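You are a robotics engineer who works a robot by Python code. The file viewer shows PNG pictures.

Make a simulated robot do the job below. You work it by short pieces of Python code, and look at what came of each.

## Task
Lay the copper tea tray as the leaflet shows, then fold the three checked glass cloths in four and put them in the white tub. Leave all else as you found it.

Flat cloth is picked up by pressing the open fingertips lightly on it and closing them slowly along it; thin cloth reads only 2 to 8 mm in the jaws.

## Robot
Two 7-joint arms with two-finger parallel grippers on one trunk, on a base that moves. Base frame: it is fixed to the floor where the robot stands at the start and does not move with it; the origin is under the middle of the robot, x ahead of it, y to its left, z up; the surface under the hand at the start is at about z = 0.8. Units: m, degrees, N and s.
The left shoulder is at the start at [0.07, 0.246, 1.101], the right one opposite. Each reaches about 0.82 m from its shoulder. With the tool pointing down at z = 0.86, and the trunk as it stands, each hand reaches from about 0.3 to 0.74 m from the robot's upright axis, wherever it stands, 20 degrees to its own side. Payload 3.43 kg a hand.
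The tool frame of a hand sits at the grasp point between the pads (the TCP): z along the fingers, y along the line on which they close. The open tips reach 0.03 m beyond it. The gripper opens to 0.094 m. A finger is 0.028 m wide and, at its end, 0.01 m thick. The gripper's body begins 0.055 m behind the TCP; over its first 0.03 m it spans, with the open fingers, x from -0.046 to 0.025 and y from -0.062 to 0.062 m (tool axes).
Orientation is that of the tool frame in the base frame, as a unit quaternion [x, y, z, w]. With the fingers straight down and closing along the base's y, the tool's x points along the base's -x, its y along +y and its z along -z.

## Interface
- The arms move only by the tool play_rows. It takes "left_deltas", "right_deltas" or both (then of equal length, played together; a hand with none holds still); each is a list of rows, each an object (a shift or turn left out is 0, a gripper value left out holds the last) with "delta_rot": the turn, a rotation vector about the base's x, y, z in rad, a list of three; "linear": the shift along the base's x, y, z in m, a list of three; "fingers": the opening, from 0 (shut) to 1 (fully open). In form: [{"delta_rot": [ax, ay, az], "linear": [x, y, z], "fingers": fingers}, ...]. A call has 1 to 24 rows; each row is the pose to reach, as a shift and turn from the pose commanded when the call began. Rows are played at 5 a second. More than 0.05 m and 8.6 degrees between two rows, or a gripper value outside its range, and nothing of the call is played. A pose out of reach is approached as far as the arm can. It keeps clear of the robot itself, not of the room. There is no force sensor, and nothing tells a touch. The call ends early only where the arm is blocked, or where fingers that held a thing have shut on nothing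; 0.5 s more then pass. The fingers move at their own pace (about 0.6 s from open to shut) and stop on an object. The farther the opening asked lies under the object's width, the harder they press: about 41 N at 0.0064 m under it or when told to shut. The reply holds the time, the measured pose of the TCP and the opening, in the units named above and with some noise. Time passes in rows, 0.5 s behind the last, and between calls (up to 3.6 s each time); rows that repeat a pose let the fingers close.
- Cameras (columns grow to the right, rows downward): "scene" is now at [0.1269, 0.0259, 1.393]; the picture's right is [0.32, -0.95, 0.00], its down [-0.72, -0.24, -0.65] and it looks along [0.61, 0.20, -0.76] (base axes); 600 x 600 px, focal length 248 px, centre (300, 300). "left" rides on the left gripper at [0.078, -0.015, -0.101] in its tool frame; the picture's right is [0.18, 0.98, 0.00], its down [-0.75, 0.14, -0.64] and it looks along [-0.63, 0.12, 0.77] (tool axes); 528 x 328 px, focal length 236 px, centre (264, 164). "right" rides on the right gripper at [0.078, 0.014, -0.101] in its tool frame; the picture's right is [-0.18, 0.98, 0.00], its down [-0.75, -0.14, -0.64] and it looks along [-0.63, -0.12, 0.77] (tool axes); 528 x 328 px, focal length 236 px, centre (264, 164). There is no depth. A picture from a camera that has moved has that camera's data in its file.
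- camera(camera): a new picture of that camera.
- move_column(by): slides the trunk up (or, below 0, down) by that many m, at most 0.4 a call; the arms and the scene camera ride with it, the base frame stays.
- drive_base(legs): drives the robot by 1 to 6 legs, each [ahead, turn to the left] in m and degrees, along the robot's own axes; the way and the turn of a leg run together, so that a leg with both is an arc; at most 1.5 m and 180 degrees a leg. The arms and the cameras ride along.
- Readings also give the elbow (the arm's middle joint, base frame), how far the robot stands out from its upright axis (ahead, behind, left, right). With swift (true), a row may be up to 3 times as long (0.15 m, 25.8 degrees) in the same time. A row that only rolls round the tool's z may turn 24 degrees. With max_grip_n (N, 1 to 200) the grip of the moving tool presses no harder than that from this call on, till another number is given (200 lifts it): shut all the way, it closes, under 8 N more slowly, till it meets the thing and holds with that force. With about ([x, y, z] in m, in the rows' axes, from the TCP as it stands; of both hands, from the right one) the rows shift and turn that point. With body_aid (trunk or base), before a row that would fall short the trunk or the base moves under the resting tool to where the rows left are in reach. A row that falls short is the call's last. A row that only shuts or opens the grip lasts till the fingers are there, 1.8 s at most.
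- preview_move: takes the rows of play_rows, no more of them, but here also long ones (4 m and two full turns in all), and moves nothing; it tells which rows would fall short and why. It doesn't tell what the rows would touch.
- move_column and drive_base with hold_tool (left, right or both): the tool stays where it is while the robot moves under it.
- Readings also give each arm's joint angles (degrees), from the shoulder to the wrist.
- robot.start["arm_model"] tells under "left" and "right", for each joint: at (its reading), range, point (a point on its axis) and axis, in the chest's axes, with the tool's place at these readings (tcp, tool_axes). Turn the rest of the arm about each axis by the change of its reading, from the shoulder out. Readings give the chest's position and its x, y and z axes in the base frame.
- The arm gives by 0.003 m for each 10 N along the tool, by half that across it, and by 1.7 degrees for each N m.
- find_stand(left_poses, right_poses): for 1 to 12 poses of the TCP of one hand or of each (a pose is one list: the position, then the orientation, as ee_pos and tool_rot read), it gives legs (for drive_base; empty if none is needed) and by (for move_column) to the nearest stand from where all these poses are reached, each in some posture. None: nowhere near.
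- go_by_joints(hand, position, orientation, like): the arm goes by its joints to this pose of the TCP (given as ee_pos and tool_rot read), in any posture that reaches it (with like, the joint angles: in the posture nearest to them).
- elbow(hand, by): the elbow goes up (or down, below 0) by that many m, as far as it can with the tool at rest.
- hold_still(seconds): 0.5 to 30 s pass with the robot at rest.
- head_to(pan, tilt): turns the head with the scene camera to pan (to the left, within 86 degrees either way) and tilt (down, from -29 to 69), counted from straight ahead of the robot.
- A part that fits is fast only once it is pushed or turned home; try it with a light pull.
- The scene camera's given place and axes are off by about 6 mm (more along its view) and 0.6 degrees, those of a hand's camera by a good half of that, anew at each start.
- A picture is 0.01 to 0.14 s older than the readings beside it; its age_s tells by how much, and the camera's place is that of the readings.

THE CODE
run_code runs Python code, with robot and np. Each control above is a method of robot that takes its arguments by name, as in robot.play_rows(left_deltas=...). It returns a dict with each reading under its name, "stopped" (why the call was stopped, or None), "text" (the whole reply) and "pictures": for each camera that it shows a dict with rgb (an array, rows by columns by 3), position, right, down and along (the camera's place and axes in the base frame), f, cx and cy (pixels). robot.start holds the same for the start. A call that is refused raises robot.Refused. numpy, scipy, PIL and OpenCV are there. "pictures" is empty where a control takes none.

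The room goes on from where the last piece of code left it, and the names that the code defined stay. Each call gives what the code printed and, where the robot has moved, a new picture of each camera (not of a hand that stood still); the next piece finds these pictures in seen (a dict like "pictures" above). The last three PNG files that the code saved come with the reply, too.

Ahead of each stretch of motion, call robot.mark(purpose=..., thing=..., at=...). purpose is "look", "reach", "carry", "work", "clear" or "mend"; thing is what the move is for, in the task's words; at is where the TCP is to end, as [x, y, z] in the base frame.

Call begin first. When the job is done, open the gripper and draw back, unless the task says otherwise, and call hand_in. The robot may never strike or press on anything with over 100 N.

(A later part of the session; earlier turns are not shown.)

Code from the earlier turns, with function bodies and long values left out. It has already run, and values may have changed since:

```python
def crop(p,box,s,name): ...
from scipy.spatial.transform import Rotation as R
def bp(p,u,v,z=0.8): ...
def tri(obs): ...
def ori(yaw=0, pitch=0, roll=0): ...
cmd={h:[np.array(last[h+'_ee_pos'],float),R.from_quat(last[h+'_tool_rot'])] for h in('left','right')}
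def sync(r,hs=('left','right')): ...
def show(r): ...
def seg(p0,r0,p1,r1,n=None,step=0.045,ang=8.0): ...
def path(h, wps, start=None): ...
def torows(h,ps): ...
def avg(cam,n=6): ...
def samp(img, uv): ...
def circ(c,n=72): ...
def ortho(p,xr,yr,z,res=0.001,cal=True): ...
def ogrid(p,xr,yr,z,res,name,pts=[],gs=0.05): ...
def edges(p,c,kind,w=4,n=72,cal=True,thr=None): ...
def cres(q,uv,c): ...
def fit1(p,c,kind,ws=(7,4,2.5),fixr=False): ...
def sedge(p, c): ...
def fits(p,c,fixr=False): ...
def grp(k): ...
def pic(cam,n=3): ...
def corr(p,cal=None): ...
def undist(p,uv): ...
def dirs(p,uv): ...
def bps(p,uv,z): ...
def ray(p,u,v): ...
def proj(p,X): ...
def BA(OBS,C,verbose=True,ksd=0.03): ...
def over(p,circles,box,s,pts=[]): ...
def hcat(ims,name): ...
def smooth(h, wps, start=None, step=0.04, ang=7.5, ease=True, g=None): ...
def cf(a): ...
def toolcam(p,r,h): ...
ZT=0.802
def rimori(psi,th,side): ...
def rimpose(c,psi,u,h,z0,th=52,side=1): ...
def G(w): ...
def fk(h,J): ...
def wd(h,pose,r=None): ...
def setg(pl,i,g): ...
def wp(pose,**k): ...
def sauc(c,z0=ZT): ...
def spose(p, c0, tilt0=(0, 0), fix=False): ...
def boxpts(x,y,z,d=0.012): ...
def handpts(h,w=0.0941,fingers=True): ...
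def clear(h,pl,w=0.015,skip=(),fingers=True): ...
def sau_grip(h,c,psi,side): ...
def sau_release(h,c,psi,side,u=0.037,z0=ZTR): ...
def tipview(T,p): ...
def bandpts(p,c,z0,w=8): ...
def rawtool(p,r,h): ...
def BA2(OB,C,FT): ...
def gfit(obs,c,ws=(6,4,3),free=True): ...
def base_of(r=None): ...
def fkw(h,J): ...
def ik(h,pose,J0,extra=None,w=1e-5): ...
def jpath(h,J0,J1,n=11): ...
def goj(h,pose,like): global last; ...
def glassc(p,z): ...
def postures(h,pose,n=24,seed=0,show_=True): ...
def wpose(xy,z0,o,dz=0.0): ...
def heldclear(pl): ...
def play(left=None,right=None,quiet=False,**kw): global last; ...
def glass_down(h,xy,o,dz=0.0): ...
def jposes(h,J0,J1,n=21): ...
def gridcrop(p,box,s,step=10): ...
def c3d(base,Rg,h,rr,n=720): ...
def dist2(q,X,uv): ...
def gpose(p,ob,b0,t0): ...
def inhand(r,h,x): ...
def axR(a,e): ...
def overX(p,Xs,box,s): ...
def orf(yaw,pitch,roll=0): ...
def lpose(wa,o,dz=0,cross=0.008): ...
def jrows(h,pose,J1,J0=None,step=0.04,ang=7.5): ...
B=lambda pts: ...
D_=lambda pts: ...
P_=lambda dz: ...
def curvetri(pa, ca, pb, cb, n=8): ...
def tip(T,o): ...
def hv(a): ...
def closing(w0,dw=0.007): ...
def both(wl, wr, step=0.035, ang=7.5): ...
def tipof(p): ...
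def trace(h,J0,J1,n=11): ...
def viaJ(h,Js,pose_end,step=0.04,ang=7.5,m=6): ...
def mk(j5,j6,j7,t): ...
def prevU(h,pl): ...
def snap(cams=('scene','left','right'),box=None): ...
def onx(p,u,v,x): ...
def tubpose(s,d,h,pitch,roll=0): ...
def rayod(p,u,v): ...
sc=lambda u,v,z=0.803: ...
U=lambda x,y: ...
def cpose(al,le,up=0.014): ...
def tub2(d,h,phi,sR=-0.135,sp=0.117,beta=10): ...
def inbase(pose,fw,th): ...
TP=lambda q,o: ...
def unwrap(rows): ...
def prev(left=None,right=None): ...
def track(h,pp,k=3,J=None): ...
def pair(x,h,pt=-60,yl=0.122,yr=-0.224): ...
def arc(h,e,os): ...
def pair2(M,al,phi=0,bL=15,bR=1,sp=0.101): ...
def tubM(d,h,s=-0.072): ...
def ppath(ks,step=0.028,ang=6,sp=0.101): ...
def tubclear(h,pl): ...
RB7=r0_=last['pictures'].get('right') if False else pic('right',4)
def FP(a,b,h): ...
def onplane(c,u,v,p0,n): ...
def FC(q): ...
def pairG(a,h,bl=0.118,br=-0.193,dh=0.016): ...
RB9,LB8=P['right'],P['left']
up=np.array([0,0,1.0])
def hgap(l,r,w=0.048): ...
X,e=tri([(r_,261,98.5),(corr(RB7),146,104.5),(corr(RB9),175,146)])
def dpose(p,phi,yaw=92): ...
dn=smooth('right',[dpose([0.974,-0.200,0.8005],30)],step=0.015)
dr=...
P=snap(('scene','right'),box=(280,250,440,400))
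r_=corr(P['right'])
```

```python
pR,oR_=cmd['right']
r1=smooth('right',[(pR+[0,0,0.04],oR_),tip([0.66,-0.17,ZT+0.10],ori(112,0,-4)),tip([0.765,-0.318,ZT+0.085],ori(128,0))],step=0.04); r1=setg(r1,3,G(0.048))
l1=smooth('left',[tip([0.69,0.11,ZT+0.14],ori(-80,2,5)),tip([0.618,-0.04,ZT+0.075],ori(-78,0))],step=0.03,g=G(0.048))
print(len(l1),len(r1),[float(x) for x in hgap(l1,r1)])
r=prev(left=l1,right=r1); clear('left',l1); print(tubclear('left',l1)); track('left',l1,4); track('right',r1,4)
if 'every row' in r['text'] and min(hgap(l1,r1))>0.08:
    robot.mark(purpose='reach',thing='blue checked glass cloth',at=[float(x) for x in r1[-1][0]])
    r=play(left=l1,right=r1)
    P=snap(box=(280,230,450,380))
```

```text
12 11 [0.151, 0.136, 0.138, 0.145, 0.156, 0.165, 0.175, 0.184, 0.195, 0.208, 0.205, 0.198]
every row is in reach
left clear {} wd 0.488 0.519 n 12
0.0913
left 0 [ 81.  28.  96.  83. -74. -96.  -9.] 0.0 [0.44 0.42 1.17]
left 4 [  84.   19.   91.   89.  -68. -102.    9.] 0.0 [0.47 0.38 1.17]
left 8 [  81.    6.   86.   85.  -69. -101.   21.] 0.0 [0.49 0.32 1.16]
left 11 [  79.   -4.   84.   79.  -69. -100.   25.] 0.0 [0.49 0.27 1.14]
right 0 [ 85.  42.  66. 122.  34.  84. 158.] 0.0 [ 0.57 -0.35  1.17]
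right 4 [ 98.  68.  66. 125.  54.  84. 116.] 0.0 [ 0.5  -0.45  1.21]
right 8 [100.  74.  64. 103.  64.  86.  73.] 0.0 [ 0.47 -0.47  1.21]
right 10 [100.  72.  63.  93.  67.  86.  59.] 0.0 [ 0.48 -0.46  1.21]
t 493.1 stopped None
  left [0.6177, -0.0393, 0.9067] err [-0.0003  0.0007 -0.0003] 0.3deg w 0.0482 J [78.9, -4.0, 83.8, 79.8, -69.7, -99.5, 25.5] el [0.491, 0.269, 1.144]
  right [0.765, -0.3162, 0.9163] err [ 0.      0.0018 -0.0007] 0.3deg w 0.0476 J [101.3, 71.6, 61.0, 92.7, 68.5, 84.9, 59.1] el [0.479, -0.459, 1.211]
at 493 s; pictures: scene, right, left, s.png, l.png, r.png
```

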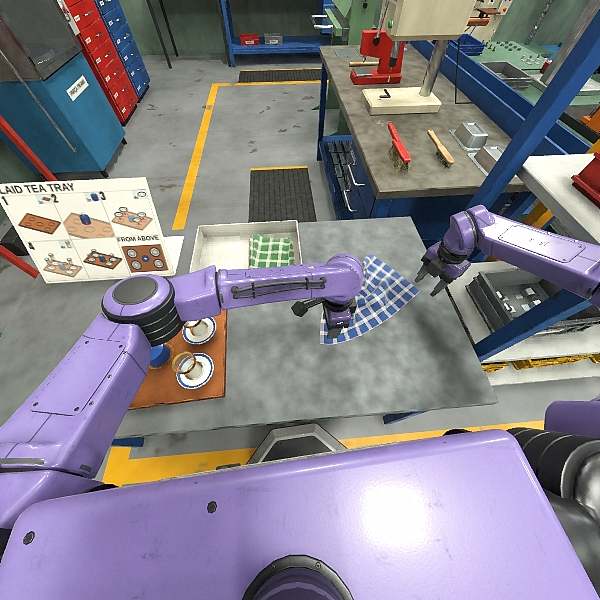

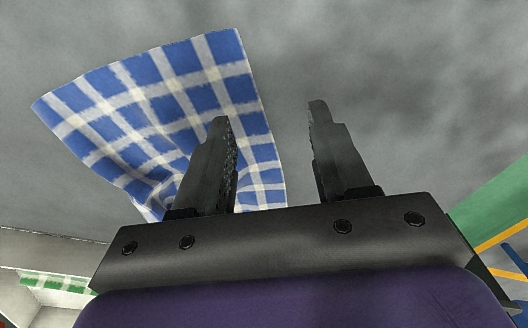

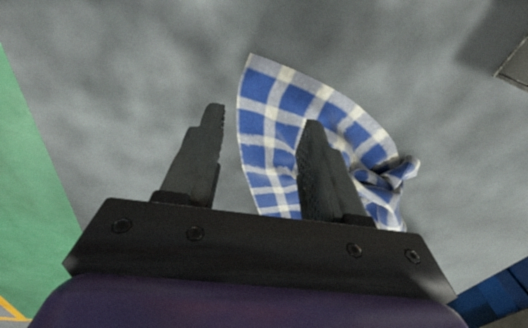

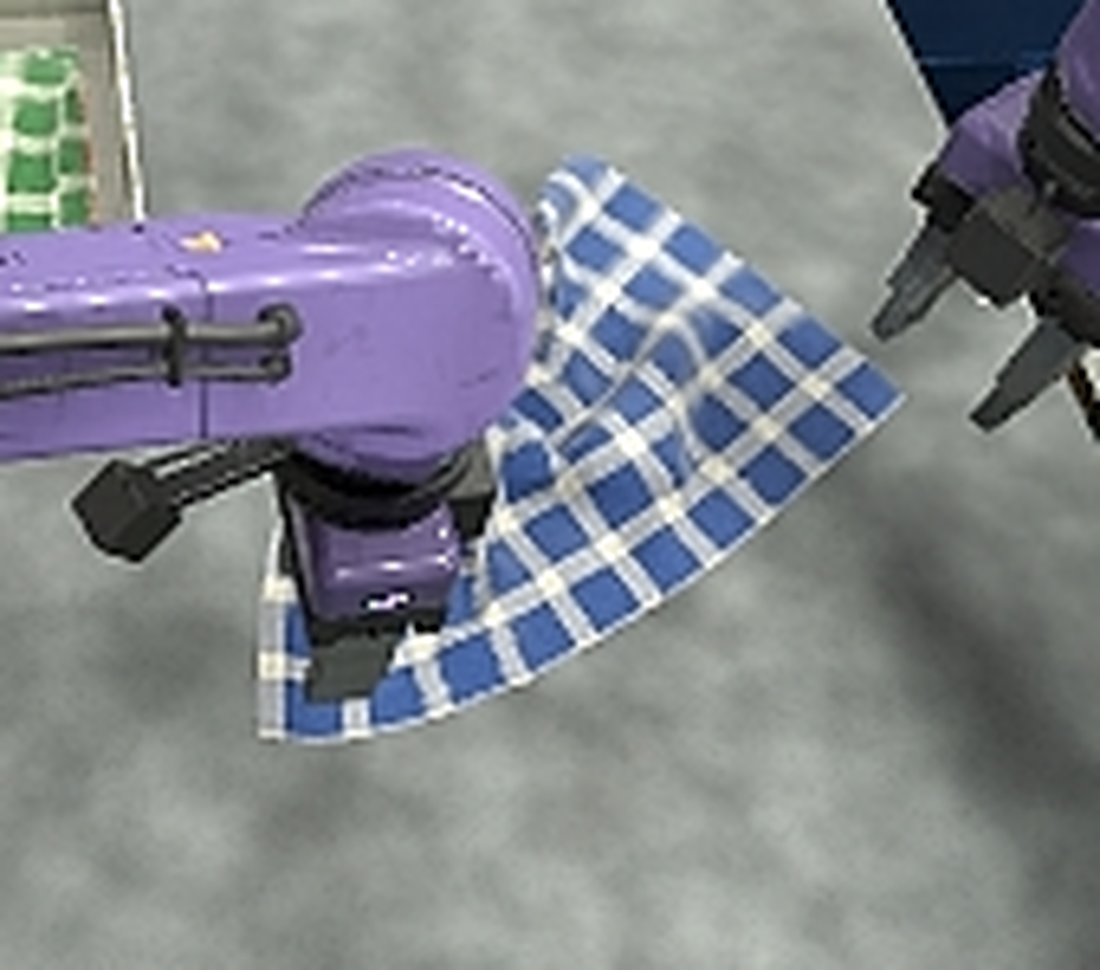

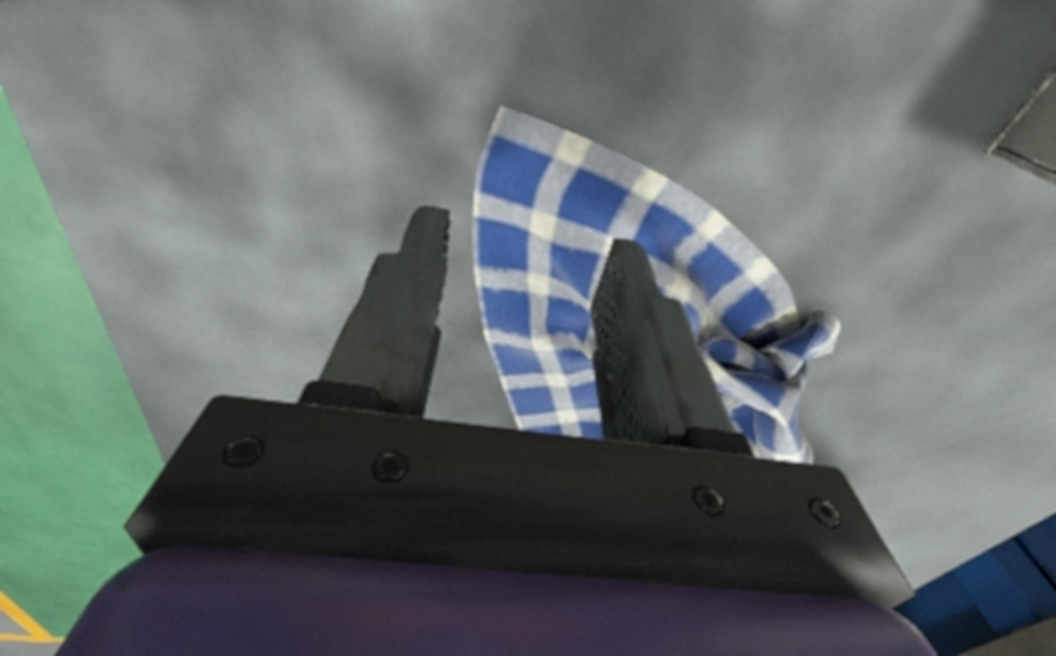

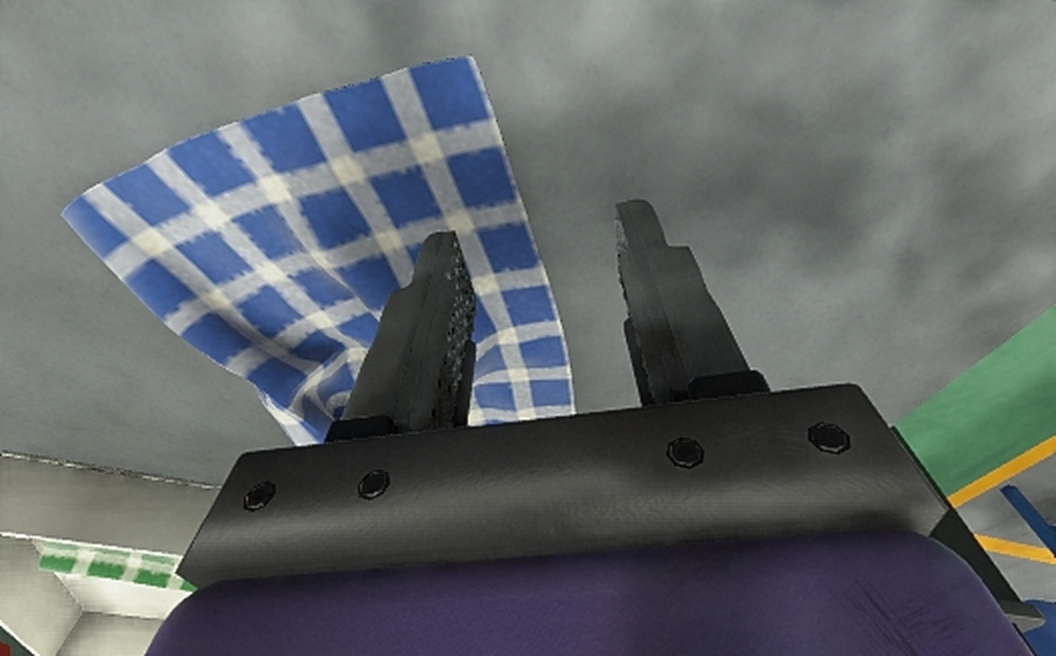

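```python
l_,r_=corr(P['left']),corr(P['right']); LBB,RBB2=P['left'],P['right']
Bc=bp(l_,250.5,53,0.803); Be=bp(l_,236.5,103,0.803); Ac=bp(r_,236.5,27.5,0.803); Ae=bp(r_,251,72,0.803)
print(Bc.round(4),Be.round(4),Ac.round(4),Ae.round(4))
def edgepose(c,e,sgn,along=0.022,inn=0.0205,roll=1.2,z=ZT-0.0016):
    d=(e-c); d[2]=0; d/=np.linalg.norm(d); yaw=np.degrees(np.arctan2(d[1],d[0])); n=hv(yaw+90*sgn)
    p=c+along*d+inn*n; p[2]=z; print('yaw',round(yaw,1),p.round(4)); return tip(p,ori(yaw,0,roll*sgn))
gl=edgepose(Bc,Be,1); gr=edgepose(Ac,Ae,-1)
print(gl[1].apply([0,1,0]),gr[1].apply([0,1,0]))
pl_,pr_=both([(gl[0]+0.025*up,gl[1]),gl],[(gr[0]+0.025*up,gr[1]),gr],step=0.022)
r=prev(left=pl_,right=pr_)
if 'every row' in r['text']:
    robot.mark(purpose='reach',thing='blue checked glass cloth',at=[float(x) for x in gr[0]])
    r=play(left=pl_,right=pr_)
    P=snap(('left','right'))
```

```text
[ 0.5989 -0.0176  0.803 ] [ 0.6021 -0.0629  0.803 ] [ 0.8067 -0.3413  0.803 ] [ 0.7813 -0.315   0.803 ]
yaw -86.0 [ 0.6209 -0.0381  0.8004]
yaw 134.0 [ 0.8061 -0.3112  0.8004]
[0.9973 0.0699 0.0209] [-0.7187 -0.695  -0.0209]
every row is in reach
t 494.8 stopped None
  left [0.6198, -0.0377, 0.8313] err [-0.0005  0.0005  0.0009] 0.3deg w 0.0482 J [71.2, -5.7, 79.5, 73.2, -79.7, -91.3, 11.9] el [0.481, 0.258, 1.105]
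  right [0.8052, -0.3097, 0.8312] err [-0.0005  0.002   0.0008] 0.2deg w 0.0476 J [87.6, 59.0, 62.0, 74.9, 78.4, 69.9, 52.9] el [0.526, -0.417, 1.181]
at 495 s; pictures: scene, right, left, l.png, r.png
```

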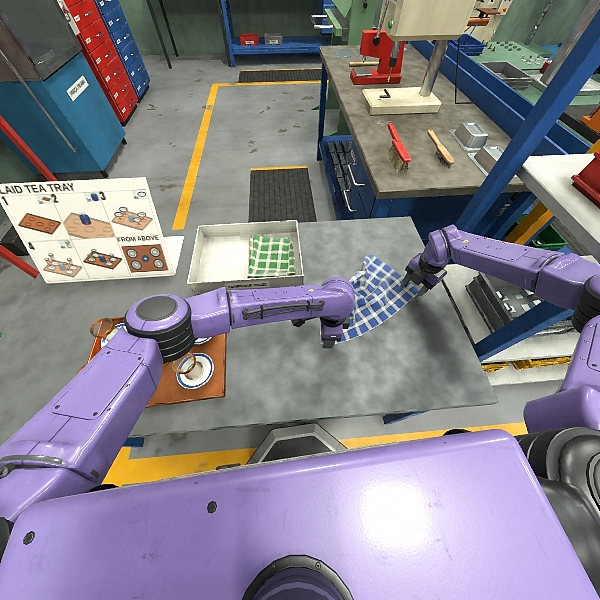

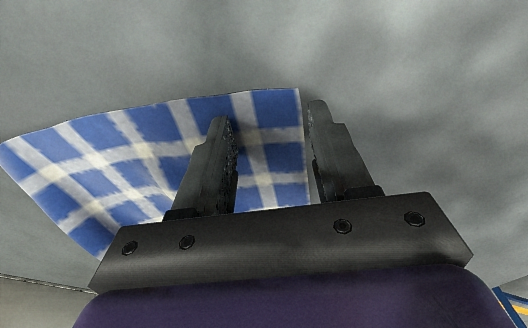

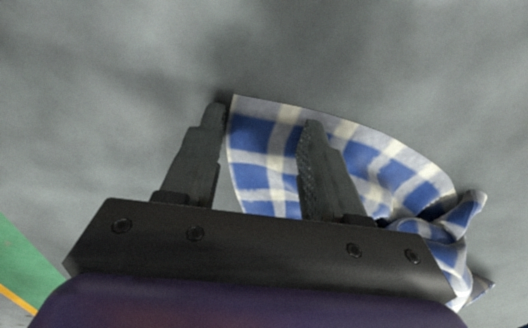

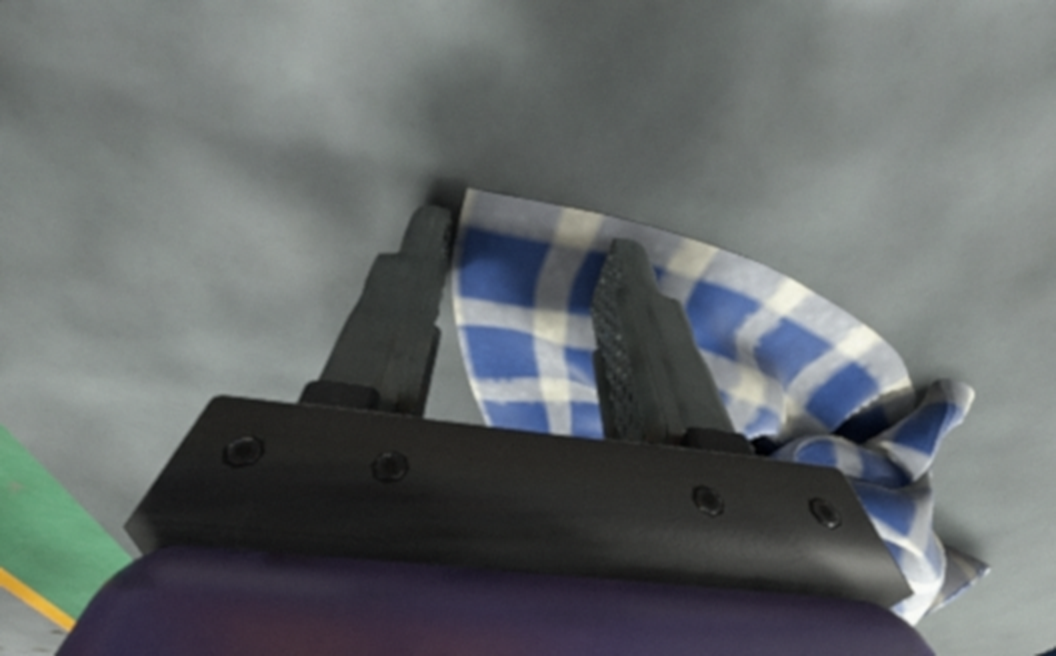

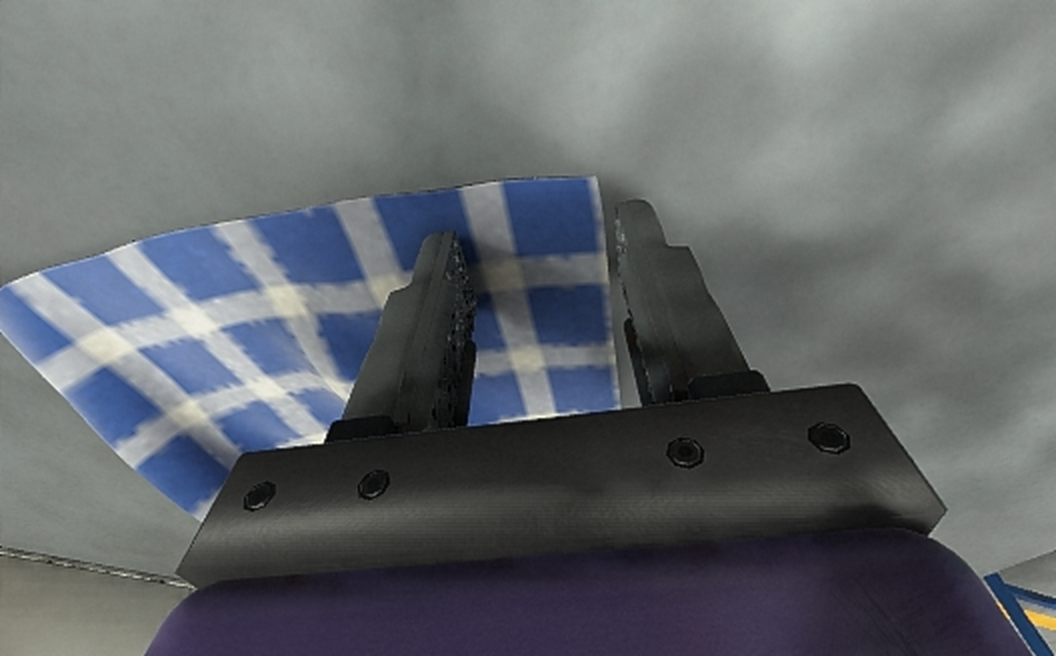

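```python
cl=closing(0.048,0.006)
def clo(h,dz=-0.0007): return path(h,[dict(cl[0],p=cmd[h][0]+[0,0,dz])]+cl[1:])
r=play(left=clo('left'),right=clo('right'))
P=snap(('left','right'))
```

```text
t 502.5 stopped None
  left [0.6191, -0.0372, 0.8314] err [-0.0012  0.001   0.0017] 0.3deg w 0.0025 J [70.4, -5.6, 80.2, 73.3, -80.8, -92.1, 12.0] el [0.479, 0.258, 1.103]
  right [0.8058, -0.3095, 0.8317] err [0.0001 0.0022 0.002 ] 0.2deg w 0.0028 J [87.5, 58.6, 62.0, 74.3, 78.6, 69.9, 52.7] el [0.527, -0.415, 1.182]
at 503 s; pictures: scene, right, left, l.png, r.png
```

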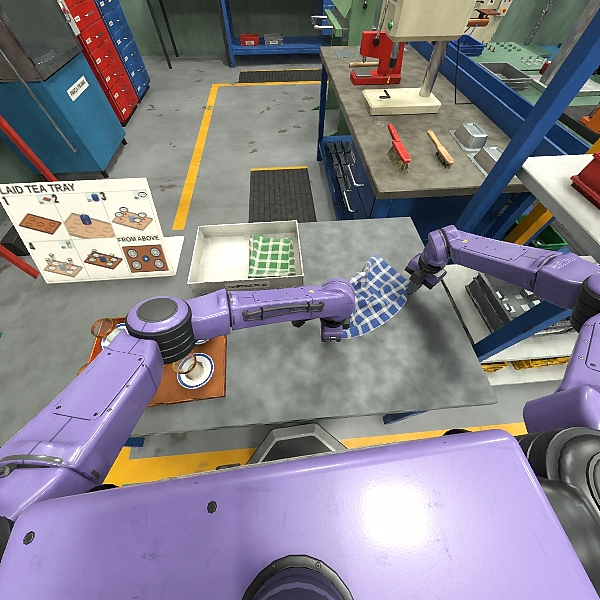

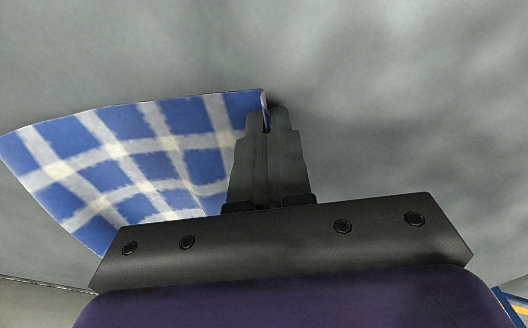

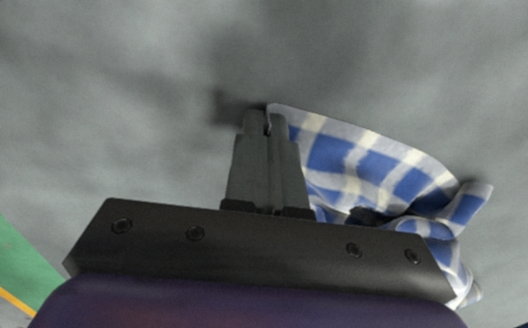

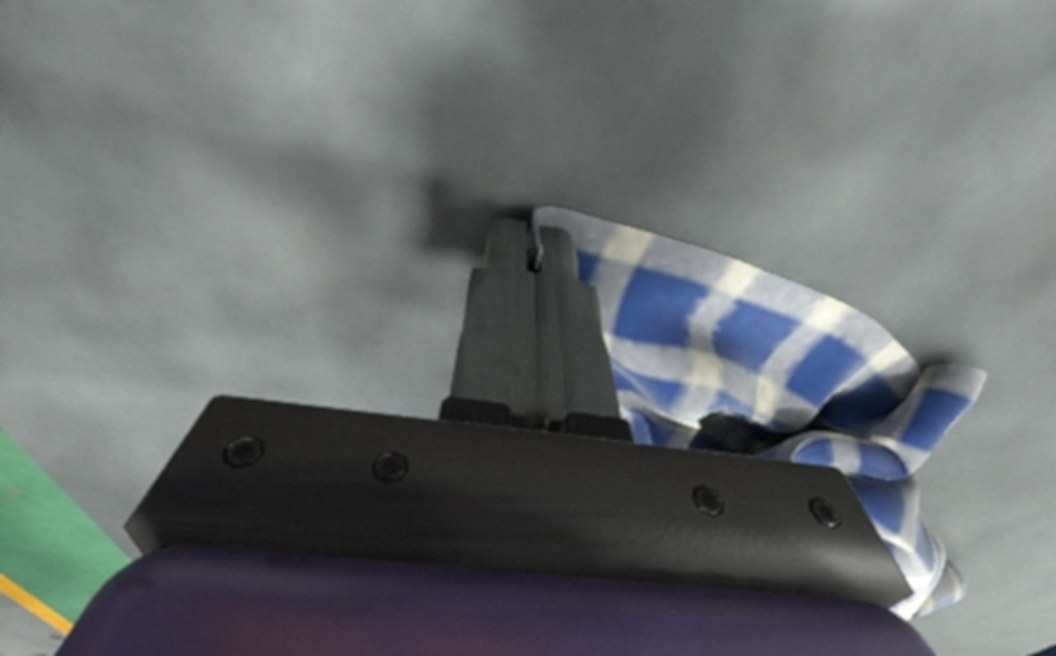

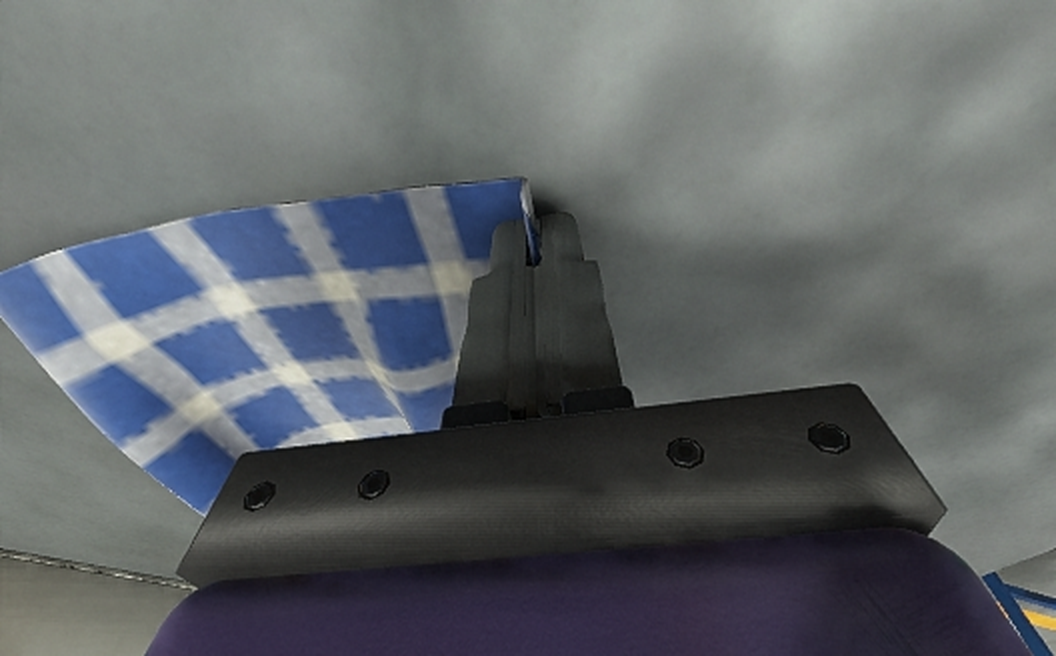

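```python
PSI=3; uu=hv(PSI); vv=hv(PSI+90); F=np.array([0.70,-0.05,ZT]); yl,yr=-90+PSI,90+PSI; oL=ori(yl); oR=ori(yr)
HS=0.168
wl=[tip(TP(*cmd['left'])+[0.004,0.002,0.07],ori(-82,0,0.5)),tip([0.665,0.02,ZT+0.22],ori(-80)),tip(FP(0.025,HS,0.315),oL)]
wr=[tip(TP(*cmd['right'])+[-0.008,0.003,0.07],ori(127)),tip([0.765,-0.29,ZT+0.22],ori(110)),tip(FP(0.025,-HS,0.315),oR)]
pl_,pr_=both(wl,wr,step=0.03)
print([round(float(np.linalg.norm(TP(*a[:2])-TP(*b[:2]))),3) for a,b in zip(pl_,pr_)])
clear('left',pl_); clear('right',pr_)
r=prev(left=pl_,right=pr_); track('left',pl_,4); track('right',pr_,4)
if 'every row' in r['text']:
    robot.mark(purpose='work',thing='blue checked glass cloth',at=[float(x) for x in pr_[-1][0]])
    r=play(left=pl_,right=pr_)
    P=snap(box=(230,170,470,380))
```

```text
[0.328, 0.325, 0.322, 0.321, 0.321, 0.322, 0.323, 0.325, 0.326, 0.327, 0.328, 0.331, 0.334, 0.336]
left clear {} wd 0.514 0.546 n 14
right clear {} wd 0.446 0.527 n 14
every row is in reach
left 0 [ 72.  -5.  81.  74. -78. -94.  14.] 0.0 [0.48 0.26 1.11]
left 4 [  84.   -0.   88.   81.  -63. -105.   21.] 0.0 [0.49 0.29 1.17]
left 8 [  94.    5.   93.   79.  -48. -115.   20.] 0.0 [0.49 0.31 1.23]
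left 12 [ 100.   11.   97.   71.  -38. -127.    9.] 0.0 [0.48 0.34 1.26]
left 13 [ 101.   11.   97.   70.  -37. -128.    7.] 0.0 [0.48 0.34 1.26]
right 0 [90. 60. 62. 77. 77. 73. 54.] 0.0 [ 0.52 -0.42  1.19]
right 4 [106.  68.  61.  90.  69.  91.  65.] 0.0 [ 0.49 -0.45  1.23]
right 8 [119.  70.  64.  97.  64. 109.  74.] 0.0 [ 0.48 -0.46  1.25]
right 12 [125.  65.  68. 101.  65. 120.  91.] 0.0 [ 0.49 -0.44  1.28]
right 13 [125.  64.  69. 101.  65. 121.  92.] 0.0 [ 0.49 -0.44  1.28]
t 505.9 stopped None
  left [0.7157, 0.1194, 1.1475] err [-0.0005  0.0003  0.0005] 0.1deg w 0.0025 J [101.6, 11.3, 96.6, 70.4, -36.5, -127.7, 7.1] el [0.477, 0.345, 1.264]
  right [0.7336, -0.2147, 1.1464] err [-0.0002  0.0018 -0.0006] 0.3deg w 0.0028 J [124.3, 64.1, 70.2, 101.0, 64.2, 121.8, 92.6] el [0.49, -0.439, 1.279]
at 508 s; pictures: scene, right, left, s.png, l.png, r.png
```

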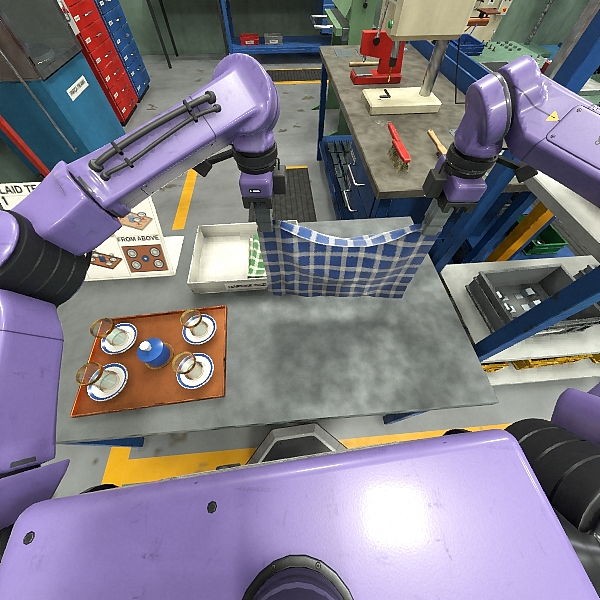

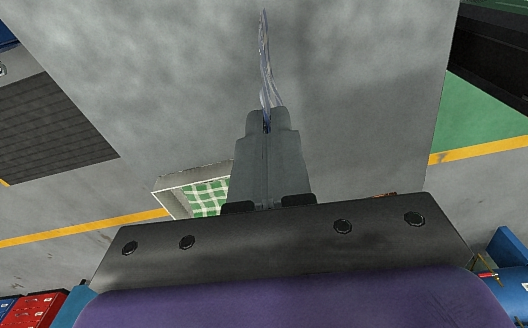

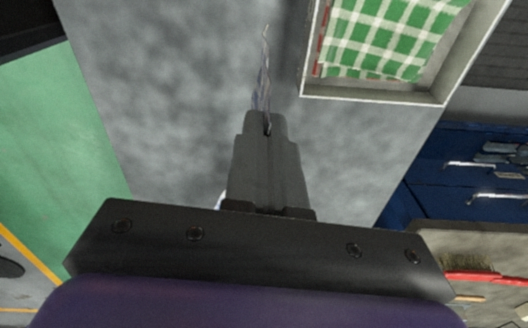

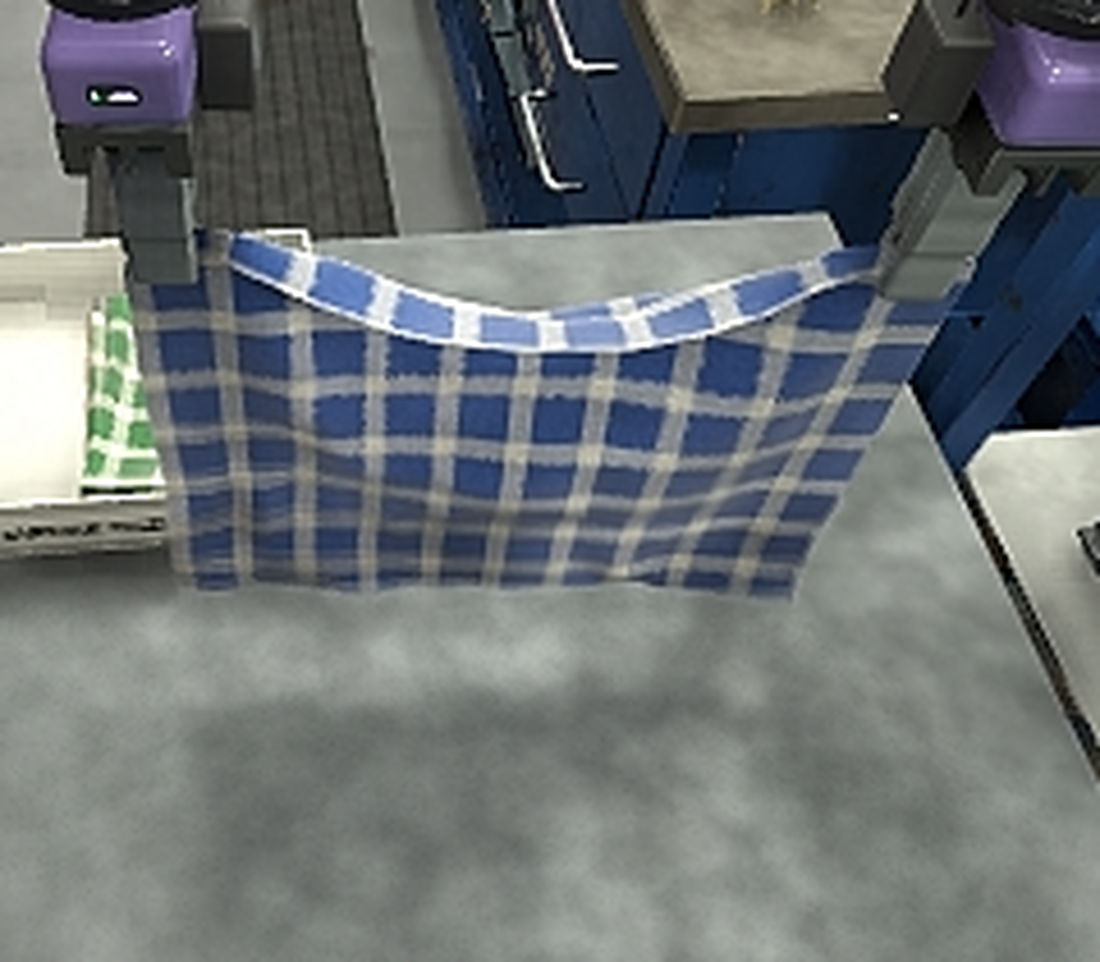

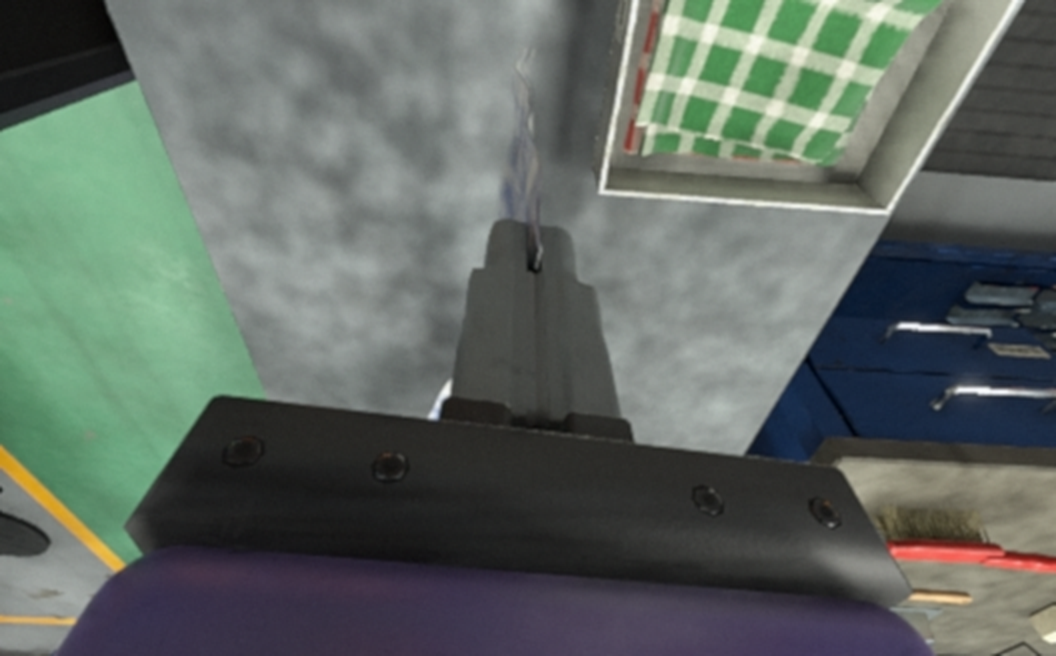

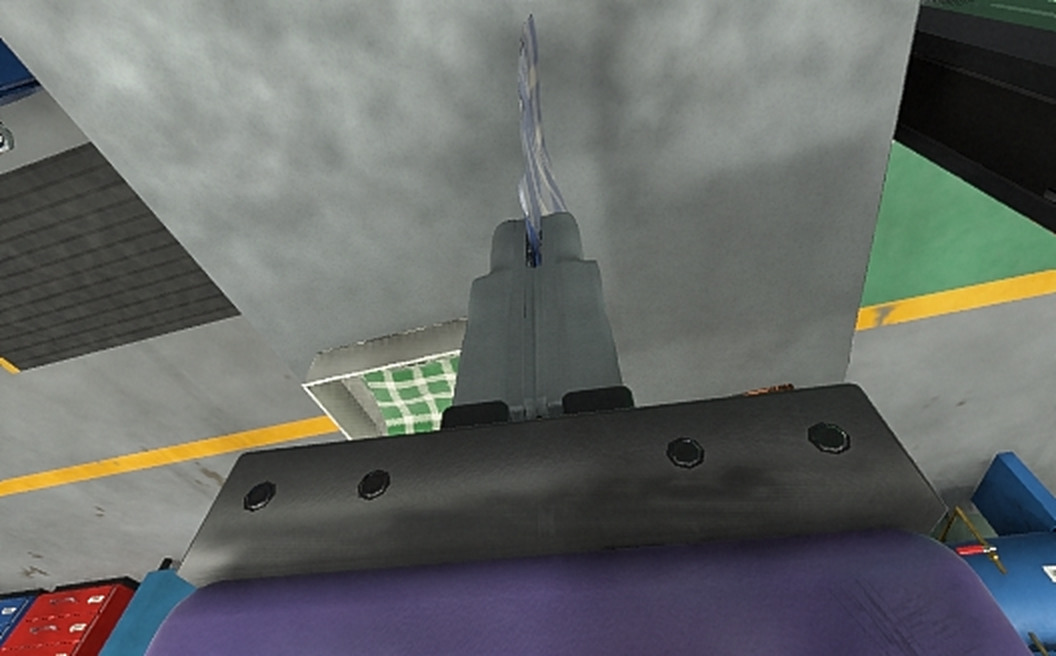

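```python
P=snap(('scene',),box=(230,170,470,380)); c=corr(P['scene']); k=1100/240
for nm,(u,v) in dict(BL=(177,588),BM=(490,585),BR=(793,597),TL=(133,283),TR=(962,283),e1=(232,265),e2=(385,330),e3=(550,352),e4=(720,325),e5=(880,275)).items():
    q=onplane(c,230+u/k,170+v/k,FP(0.025,0,0),uu)-F; print(nm,round(q@vv,3),round(q[2],3))
HS=0.1735
def pairB(a,h,ro=0): return tip(FP(a,HS,h),ori(yl,0,-ro)),tip(FP(a,-HS,h),ori(yr,0,ro))
W=[pairB(0.022,0.285),pairB(0.005,0.265,1),pairB(-0.045,0.237,5),pairB(-0.10,0.186,10),pairB(-0.172,0.110,15)]
pl_,pr_=both([w[0] for w in W],[w[1] for w in W],step=0.018)
r=prev(left=pl_,right=pr_); clear('left',pl_); clear('right',pr_); track('left',pl_,6); track('right',pr_,6)
```

```text
BL 0.194 0.041
BM -0.011 0.052
BR -0.209 0.045
TL 0.186 0.305
TR -0.192 0.313
e1 0.139 0.317
e2 0.068 0.278
e3 -0.014 0.265
e4 -0.091 0.285
e5 -0.153 0.317
every row is in reach
left clear {} wd 0.403 0.541 n 17
right clear {} wd 0.295 0.441 n 17
left 0 [ 100.   12.   97.   72.  -38. -126.    7.] 0.0 [0.48 0.35 1.26]
left 6 [  94.   21.   93.   92.  -40. -120.   13.] 0.0 [0.46 0.39 1.22]
left 12 [  86.   27.   90.  106.  -46. -113.   18.] 0.0 [0.45 0.42 1.18]
left 16 [  80.   29.   87.  111.  -51. -109.   19.] 0.0 [0.44 0.42 1.15]
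right 0 [123.  65.  70. 102.  64. 120.  93.] 0.0 [ 0.49 -0.44  1.27]
right 6 [119.  76.  67. 118.  63. 117. 101.] 0.0 [ 0.45 -0.47  1.24]
right 12 [112.  85.  61. 131.  61. 111. 108.] 0.0 [ 0.42 -0.49  1.21]
right 16 [107.  88.  57. 135.  58. 105. 112.] 0.0 [ 0.41 -0.5   1.2 ]
at 508 s; pictures: scene, s.png
```

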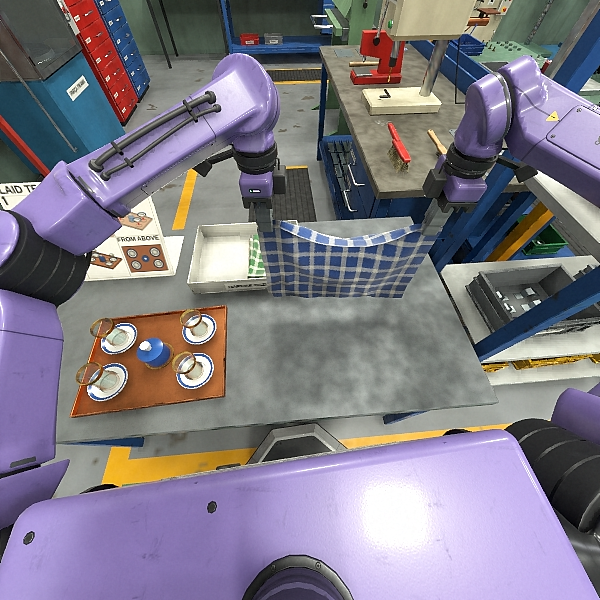

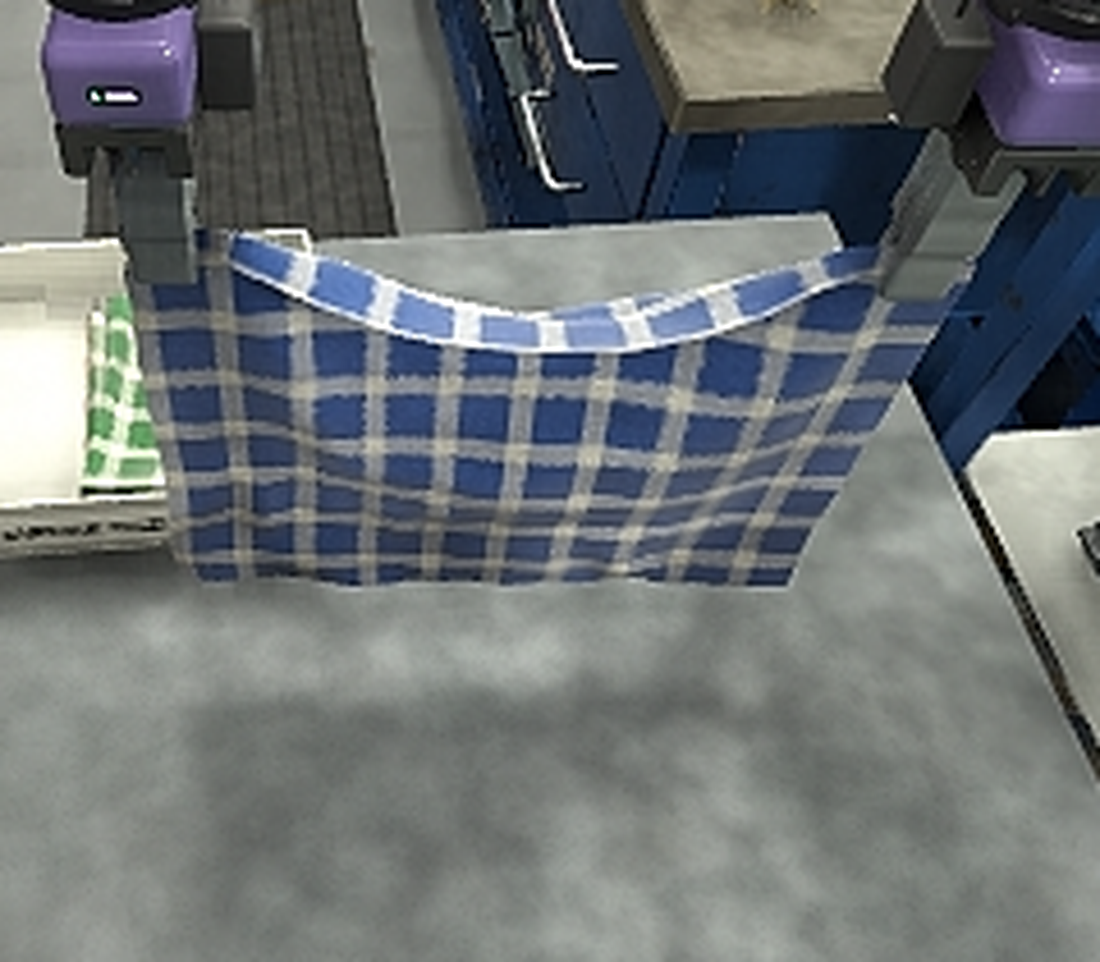

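```python
HS=0.174
W=[pairB(0.022,0.288),pairB(0.005,0.269,1),pairB(-0.045,0.241,5),pairB(-0.10,0.19,10),pairB(-0.172,0.116,15)]
pl_,pr_=both([w[0] for w in W],[w[1] for w in W],step=0.018)
robot.mark(purpose='work',thing='blue checked glass cloth',at=[float(x) for x in pr_[-1][0]])
r=play(left=pl_,right=pr_)
P=snap(box=(230,260,470,410))
```

```text
t 512.4 stopped None
  left [0.5266, 0.1162, 0.9468] err [-0.0003  0.001  -0.0002] 0.1deg w 0.0025 J [79.6, 29.0, 88.2, 111.7, -50.5, -111.1, 20.1] el [0.44, 0.425, 1.154]
  right [0.5449, -0.2305, 0.9464] err [-0.0002  0.0019 -0.0006] 0.1deg w 0.0028 J [108.8, 88.3, 56.3, 135.7, 58.4, 106.0, 112.4] el [0.406, -0.498, 1.198]
at 512 s; pictures: scene, right, left, s.png, l.png, r.png
```

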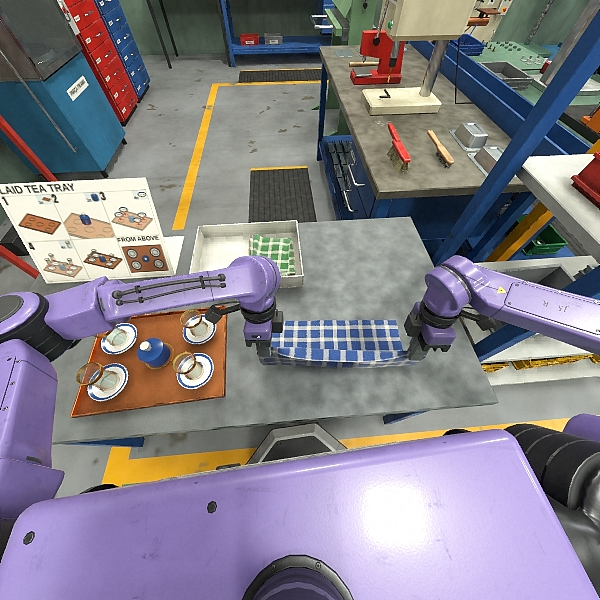

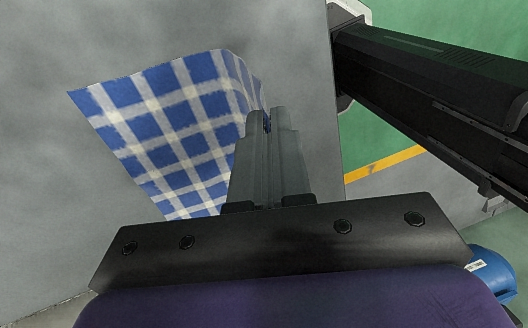

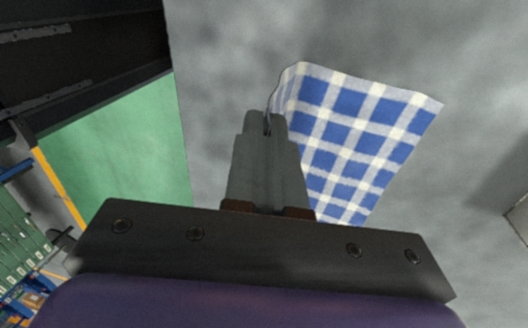

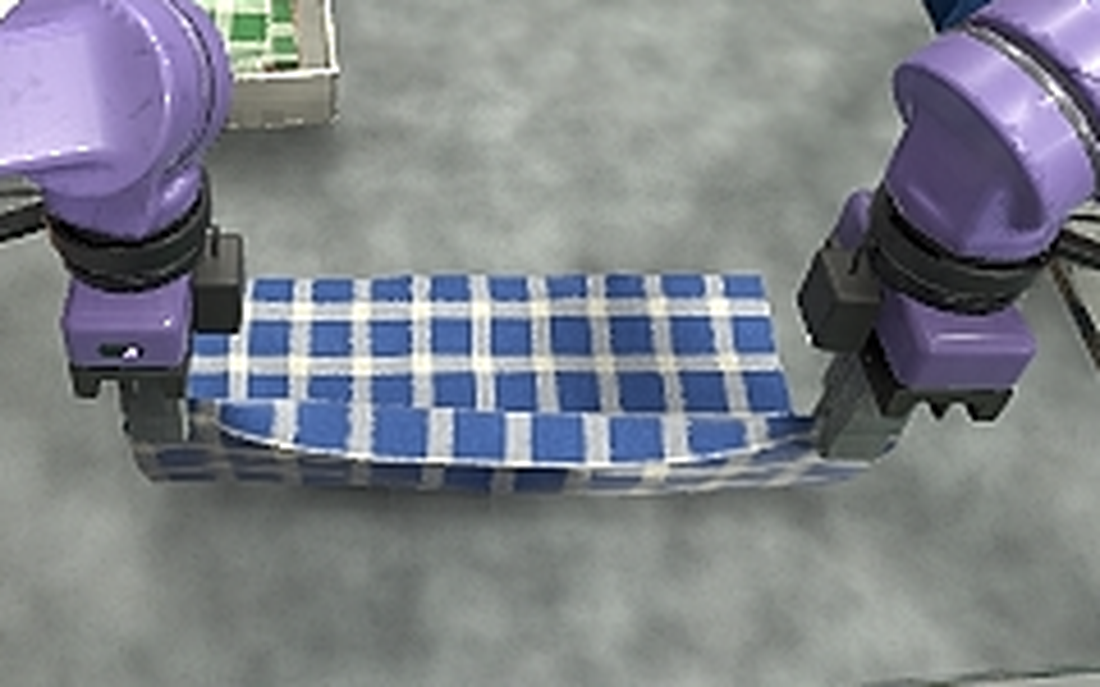

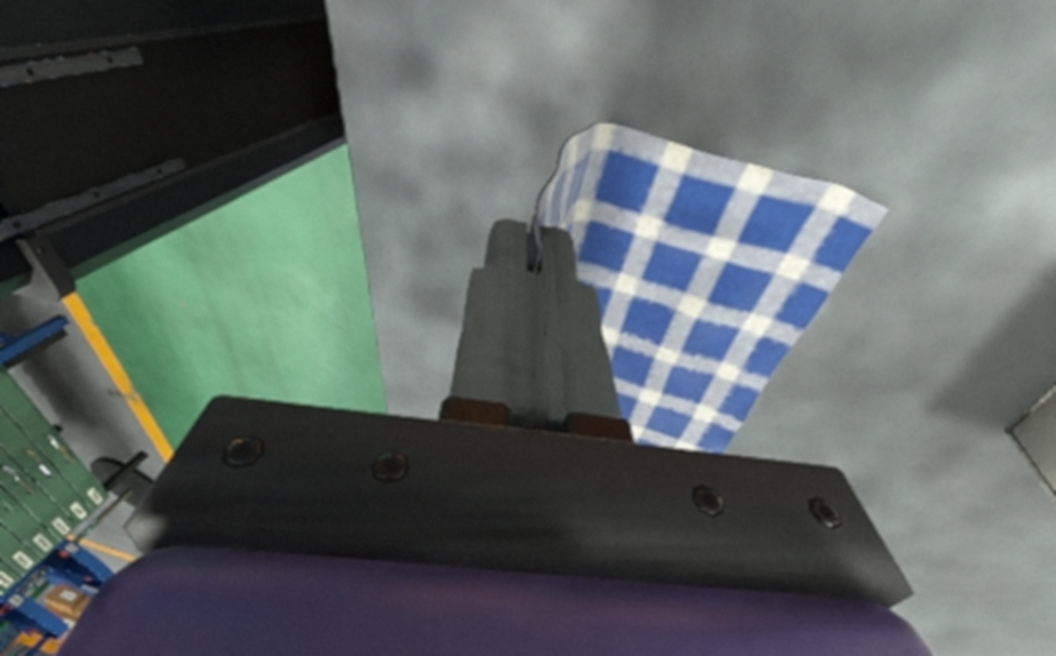

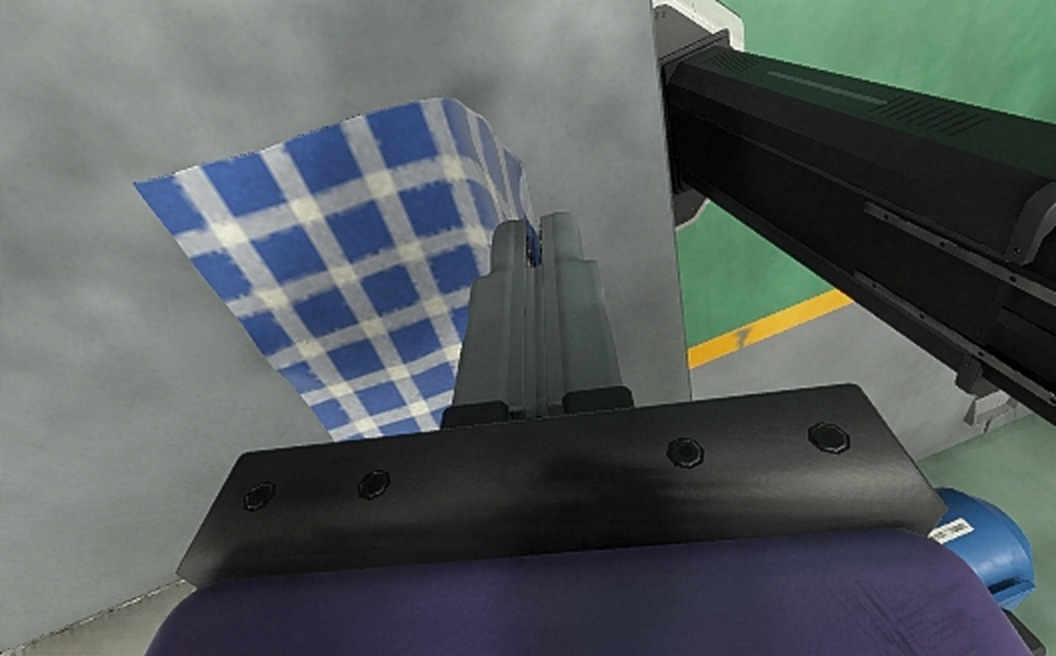

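```python
l_,r_=corr(P['left']),corr(P['right'])
cL=FC(bp(l_,443.5,104.5,0.803)); cR=FC(bp(r_,66.5,91.5,0.803)); print(cL,cR,FC(bp(l_,305,61.5,0.805)),FC(bp(r_,220,49,0.805)),FC(bp(l_,363,226,0.803)))
bm=(cL[1]+cR[1])/2; HS=0.1755
eL=FP(cL[0]-0.031,bm+HS,0.013); eR=FP(cR[0]-0.031,bm-HS,0.013); dy=np.degrees(np.arctan2(cR[0]-cL[0],cL[1]-cR[1])); print(dy)
WL=arc('left',eL,[ori(yl,0,-15),ori(yl+dy/2,0,-14),ori(yl+dy,0,-12)]); WR=arc('right',eR,[ori(yr,0,15),ori(yr+dy/2,0,14),ori(yr+dy,0,12)])
pl_,pr_=both(WL,WR,step=0.02)
r=prev(left=pl_,right=pr_); clear('left',pl_); clear('right',pr_); print(tubclear('left',pl_))
if 'every row' in r['text'] and abs(bm)<0.02:
    robot.mark(purpose='work',thing='blue checked glass cloth',at=[float(x) for x in WR[-1][0]])
    r=play(left=pl_,right=pr_)
    P=snap(box=(230,260,470,410))
```

```text
[-0.029  0.189  0.001] [-0.019 -0.2    0.001] [-0.163  0.194  0.003] [-0.16  -0.201  0.003] [-0.021  0.004  0.001]
1.4725748912799828
every row is in reach
left clear {} wd 0.413 0.52 n 10
right clear {} wd 0.306 0.432 n 10
0.0775
t 514.8 stopped None
  left [0.6368, 0.1178, 0.8447] err [-0.0006  0.0007  0.0004] 0.1deg w 0.0025 J [68.6, 16.2, 89.5, 79.3, -66.0, -105.0, -0.8] el [0.456, 0.365, 1.098]
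  right [0.6651, -0.2309, 0.844] err [-0.0007  0.002  -0.0003] 0.2deg w 0.0028 J [94.6, 65.0, 55.8, 104.4, 70.0, 81.6, 110.8] el [0.505, -0.439, 1.198]
at 515 s; pictures: scene, right, left, s.png, l.png, r.png
```

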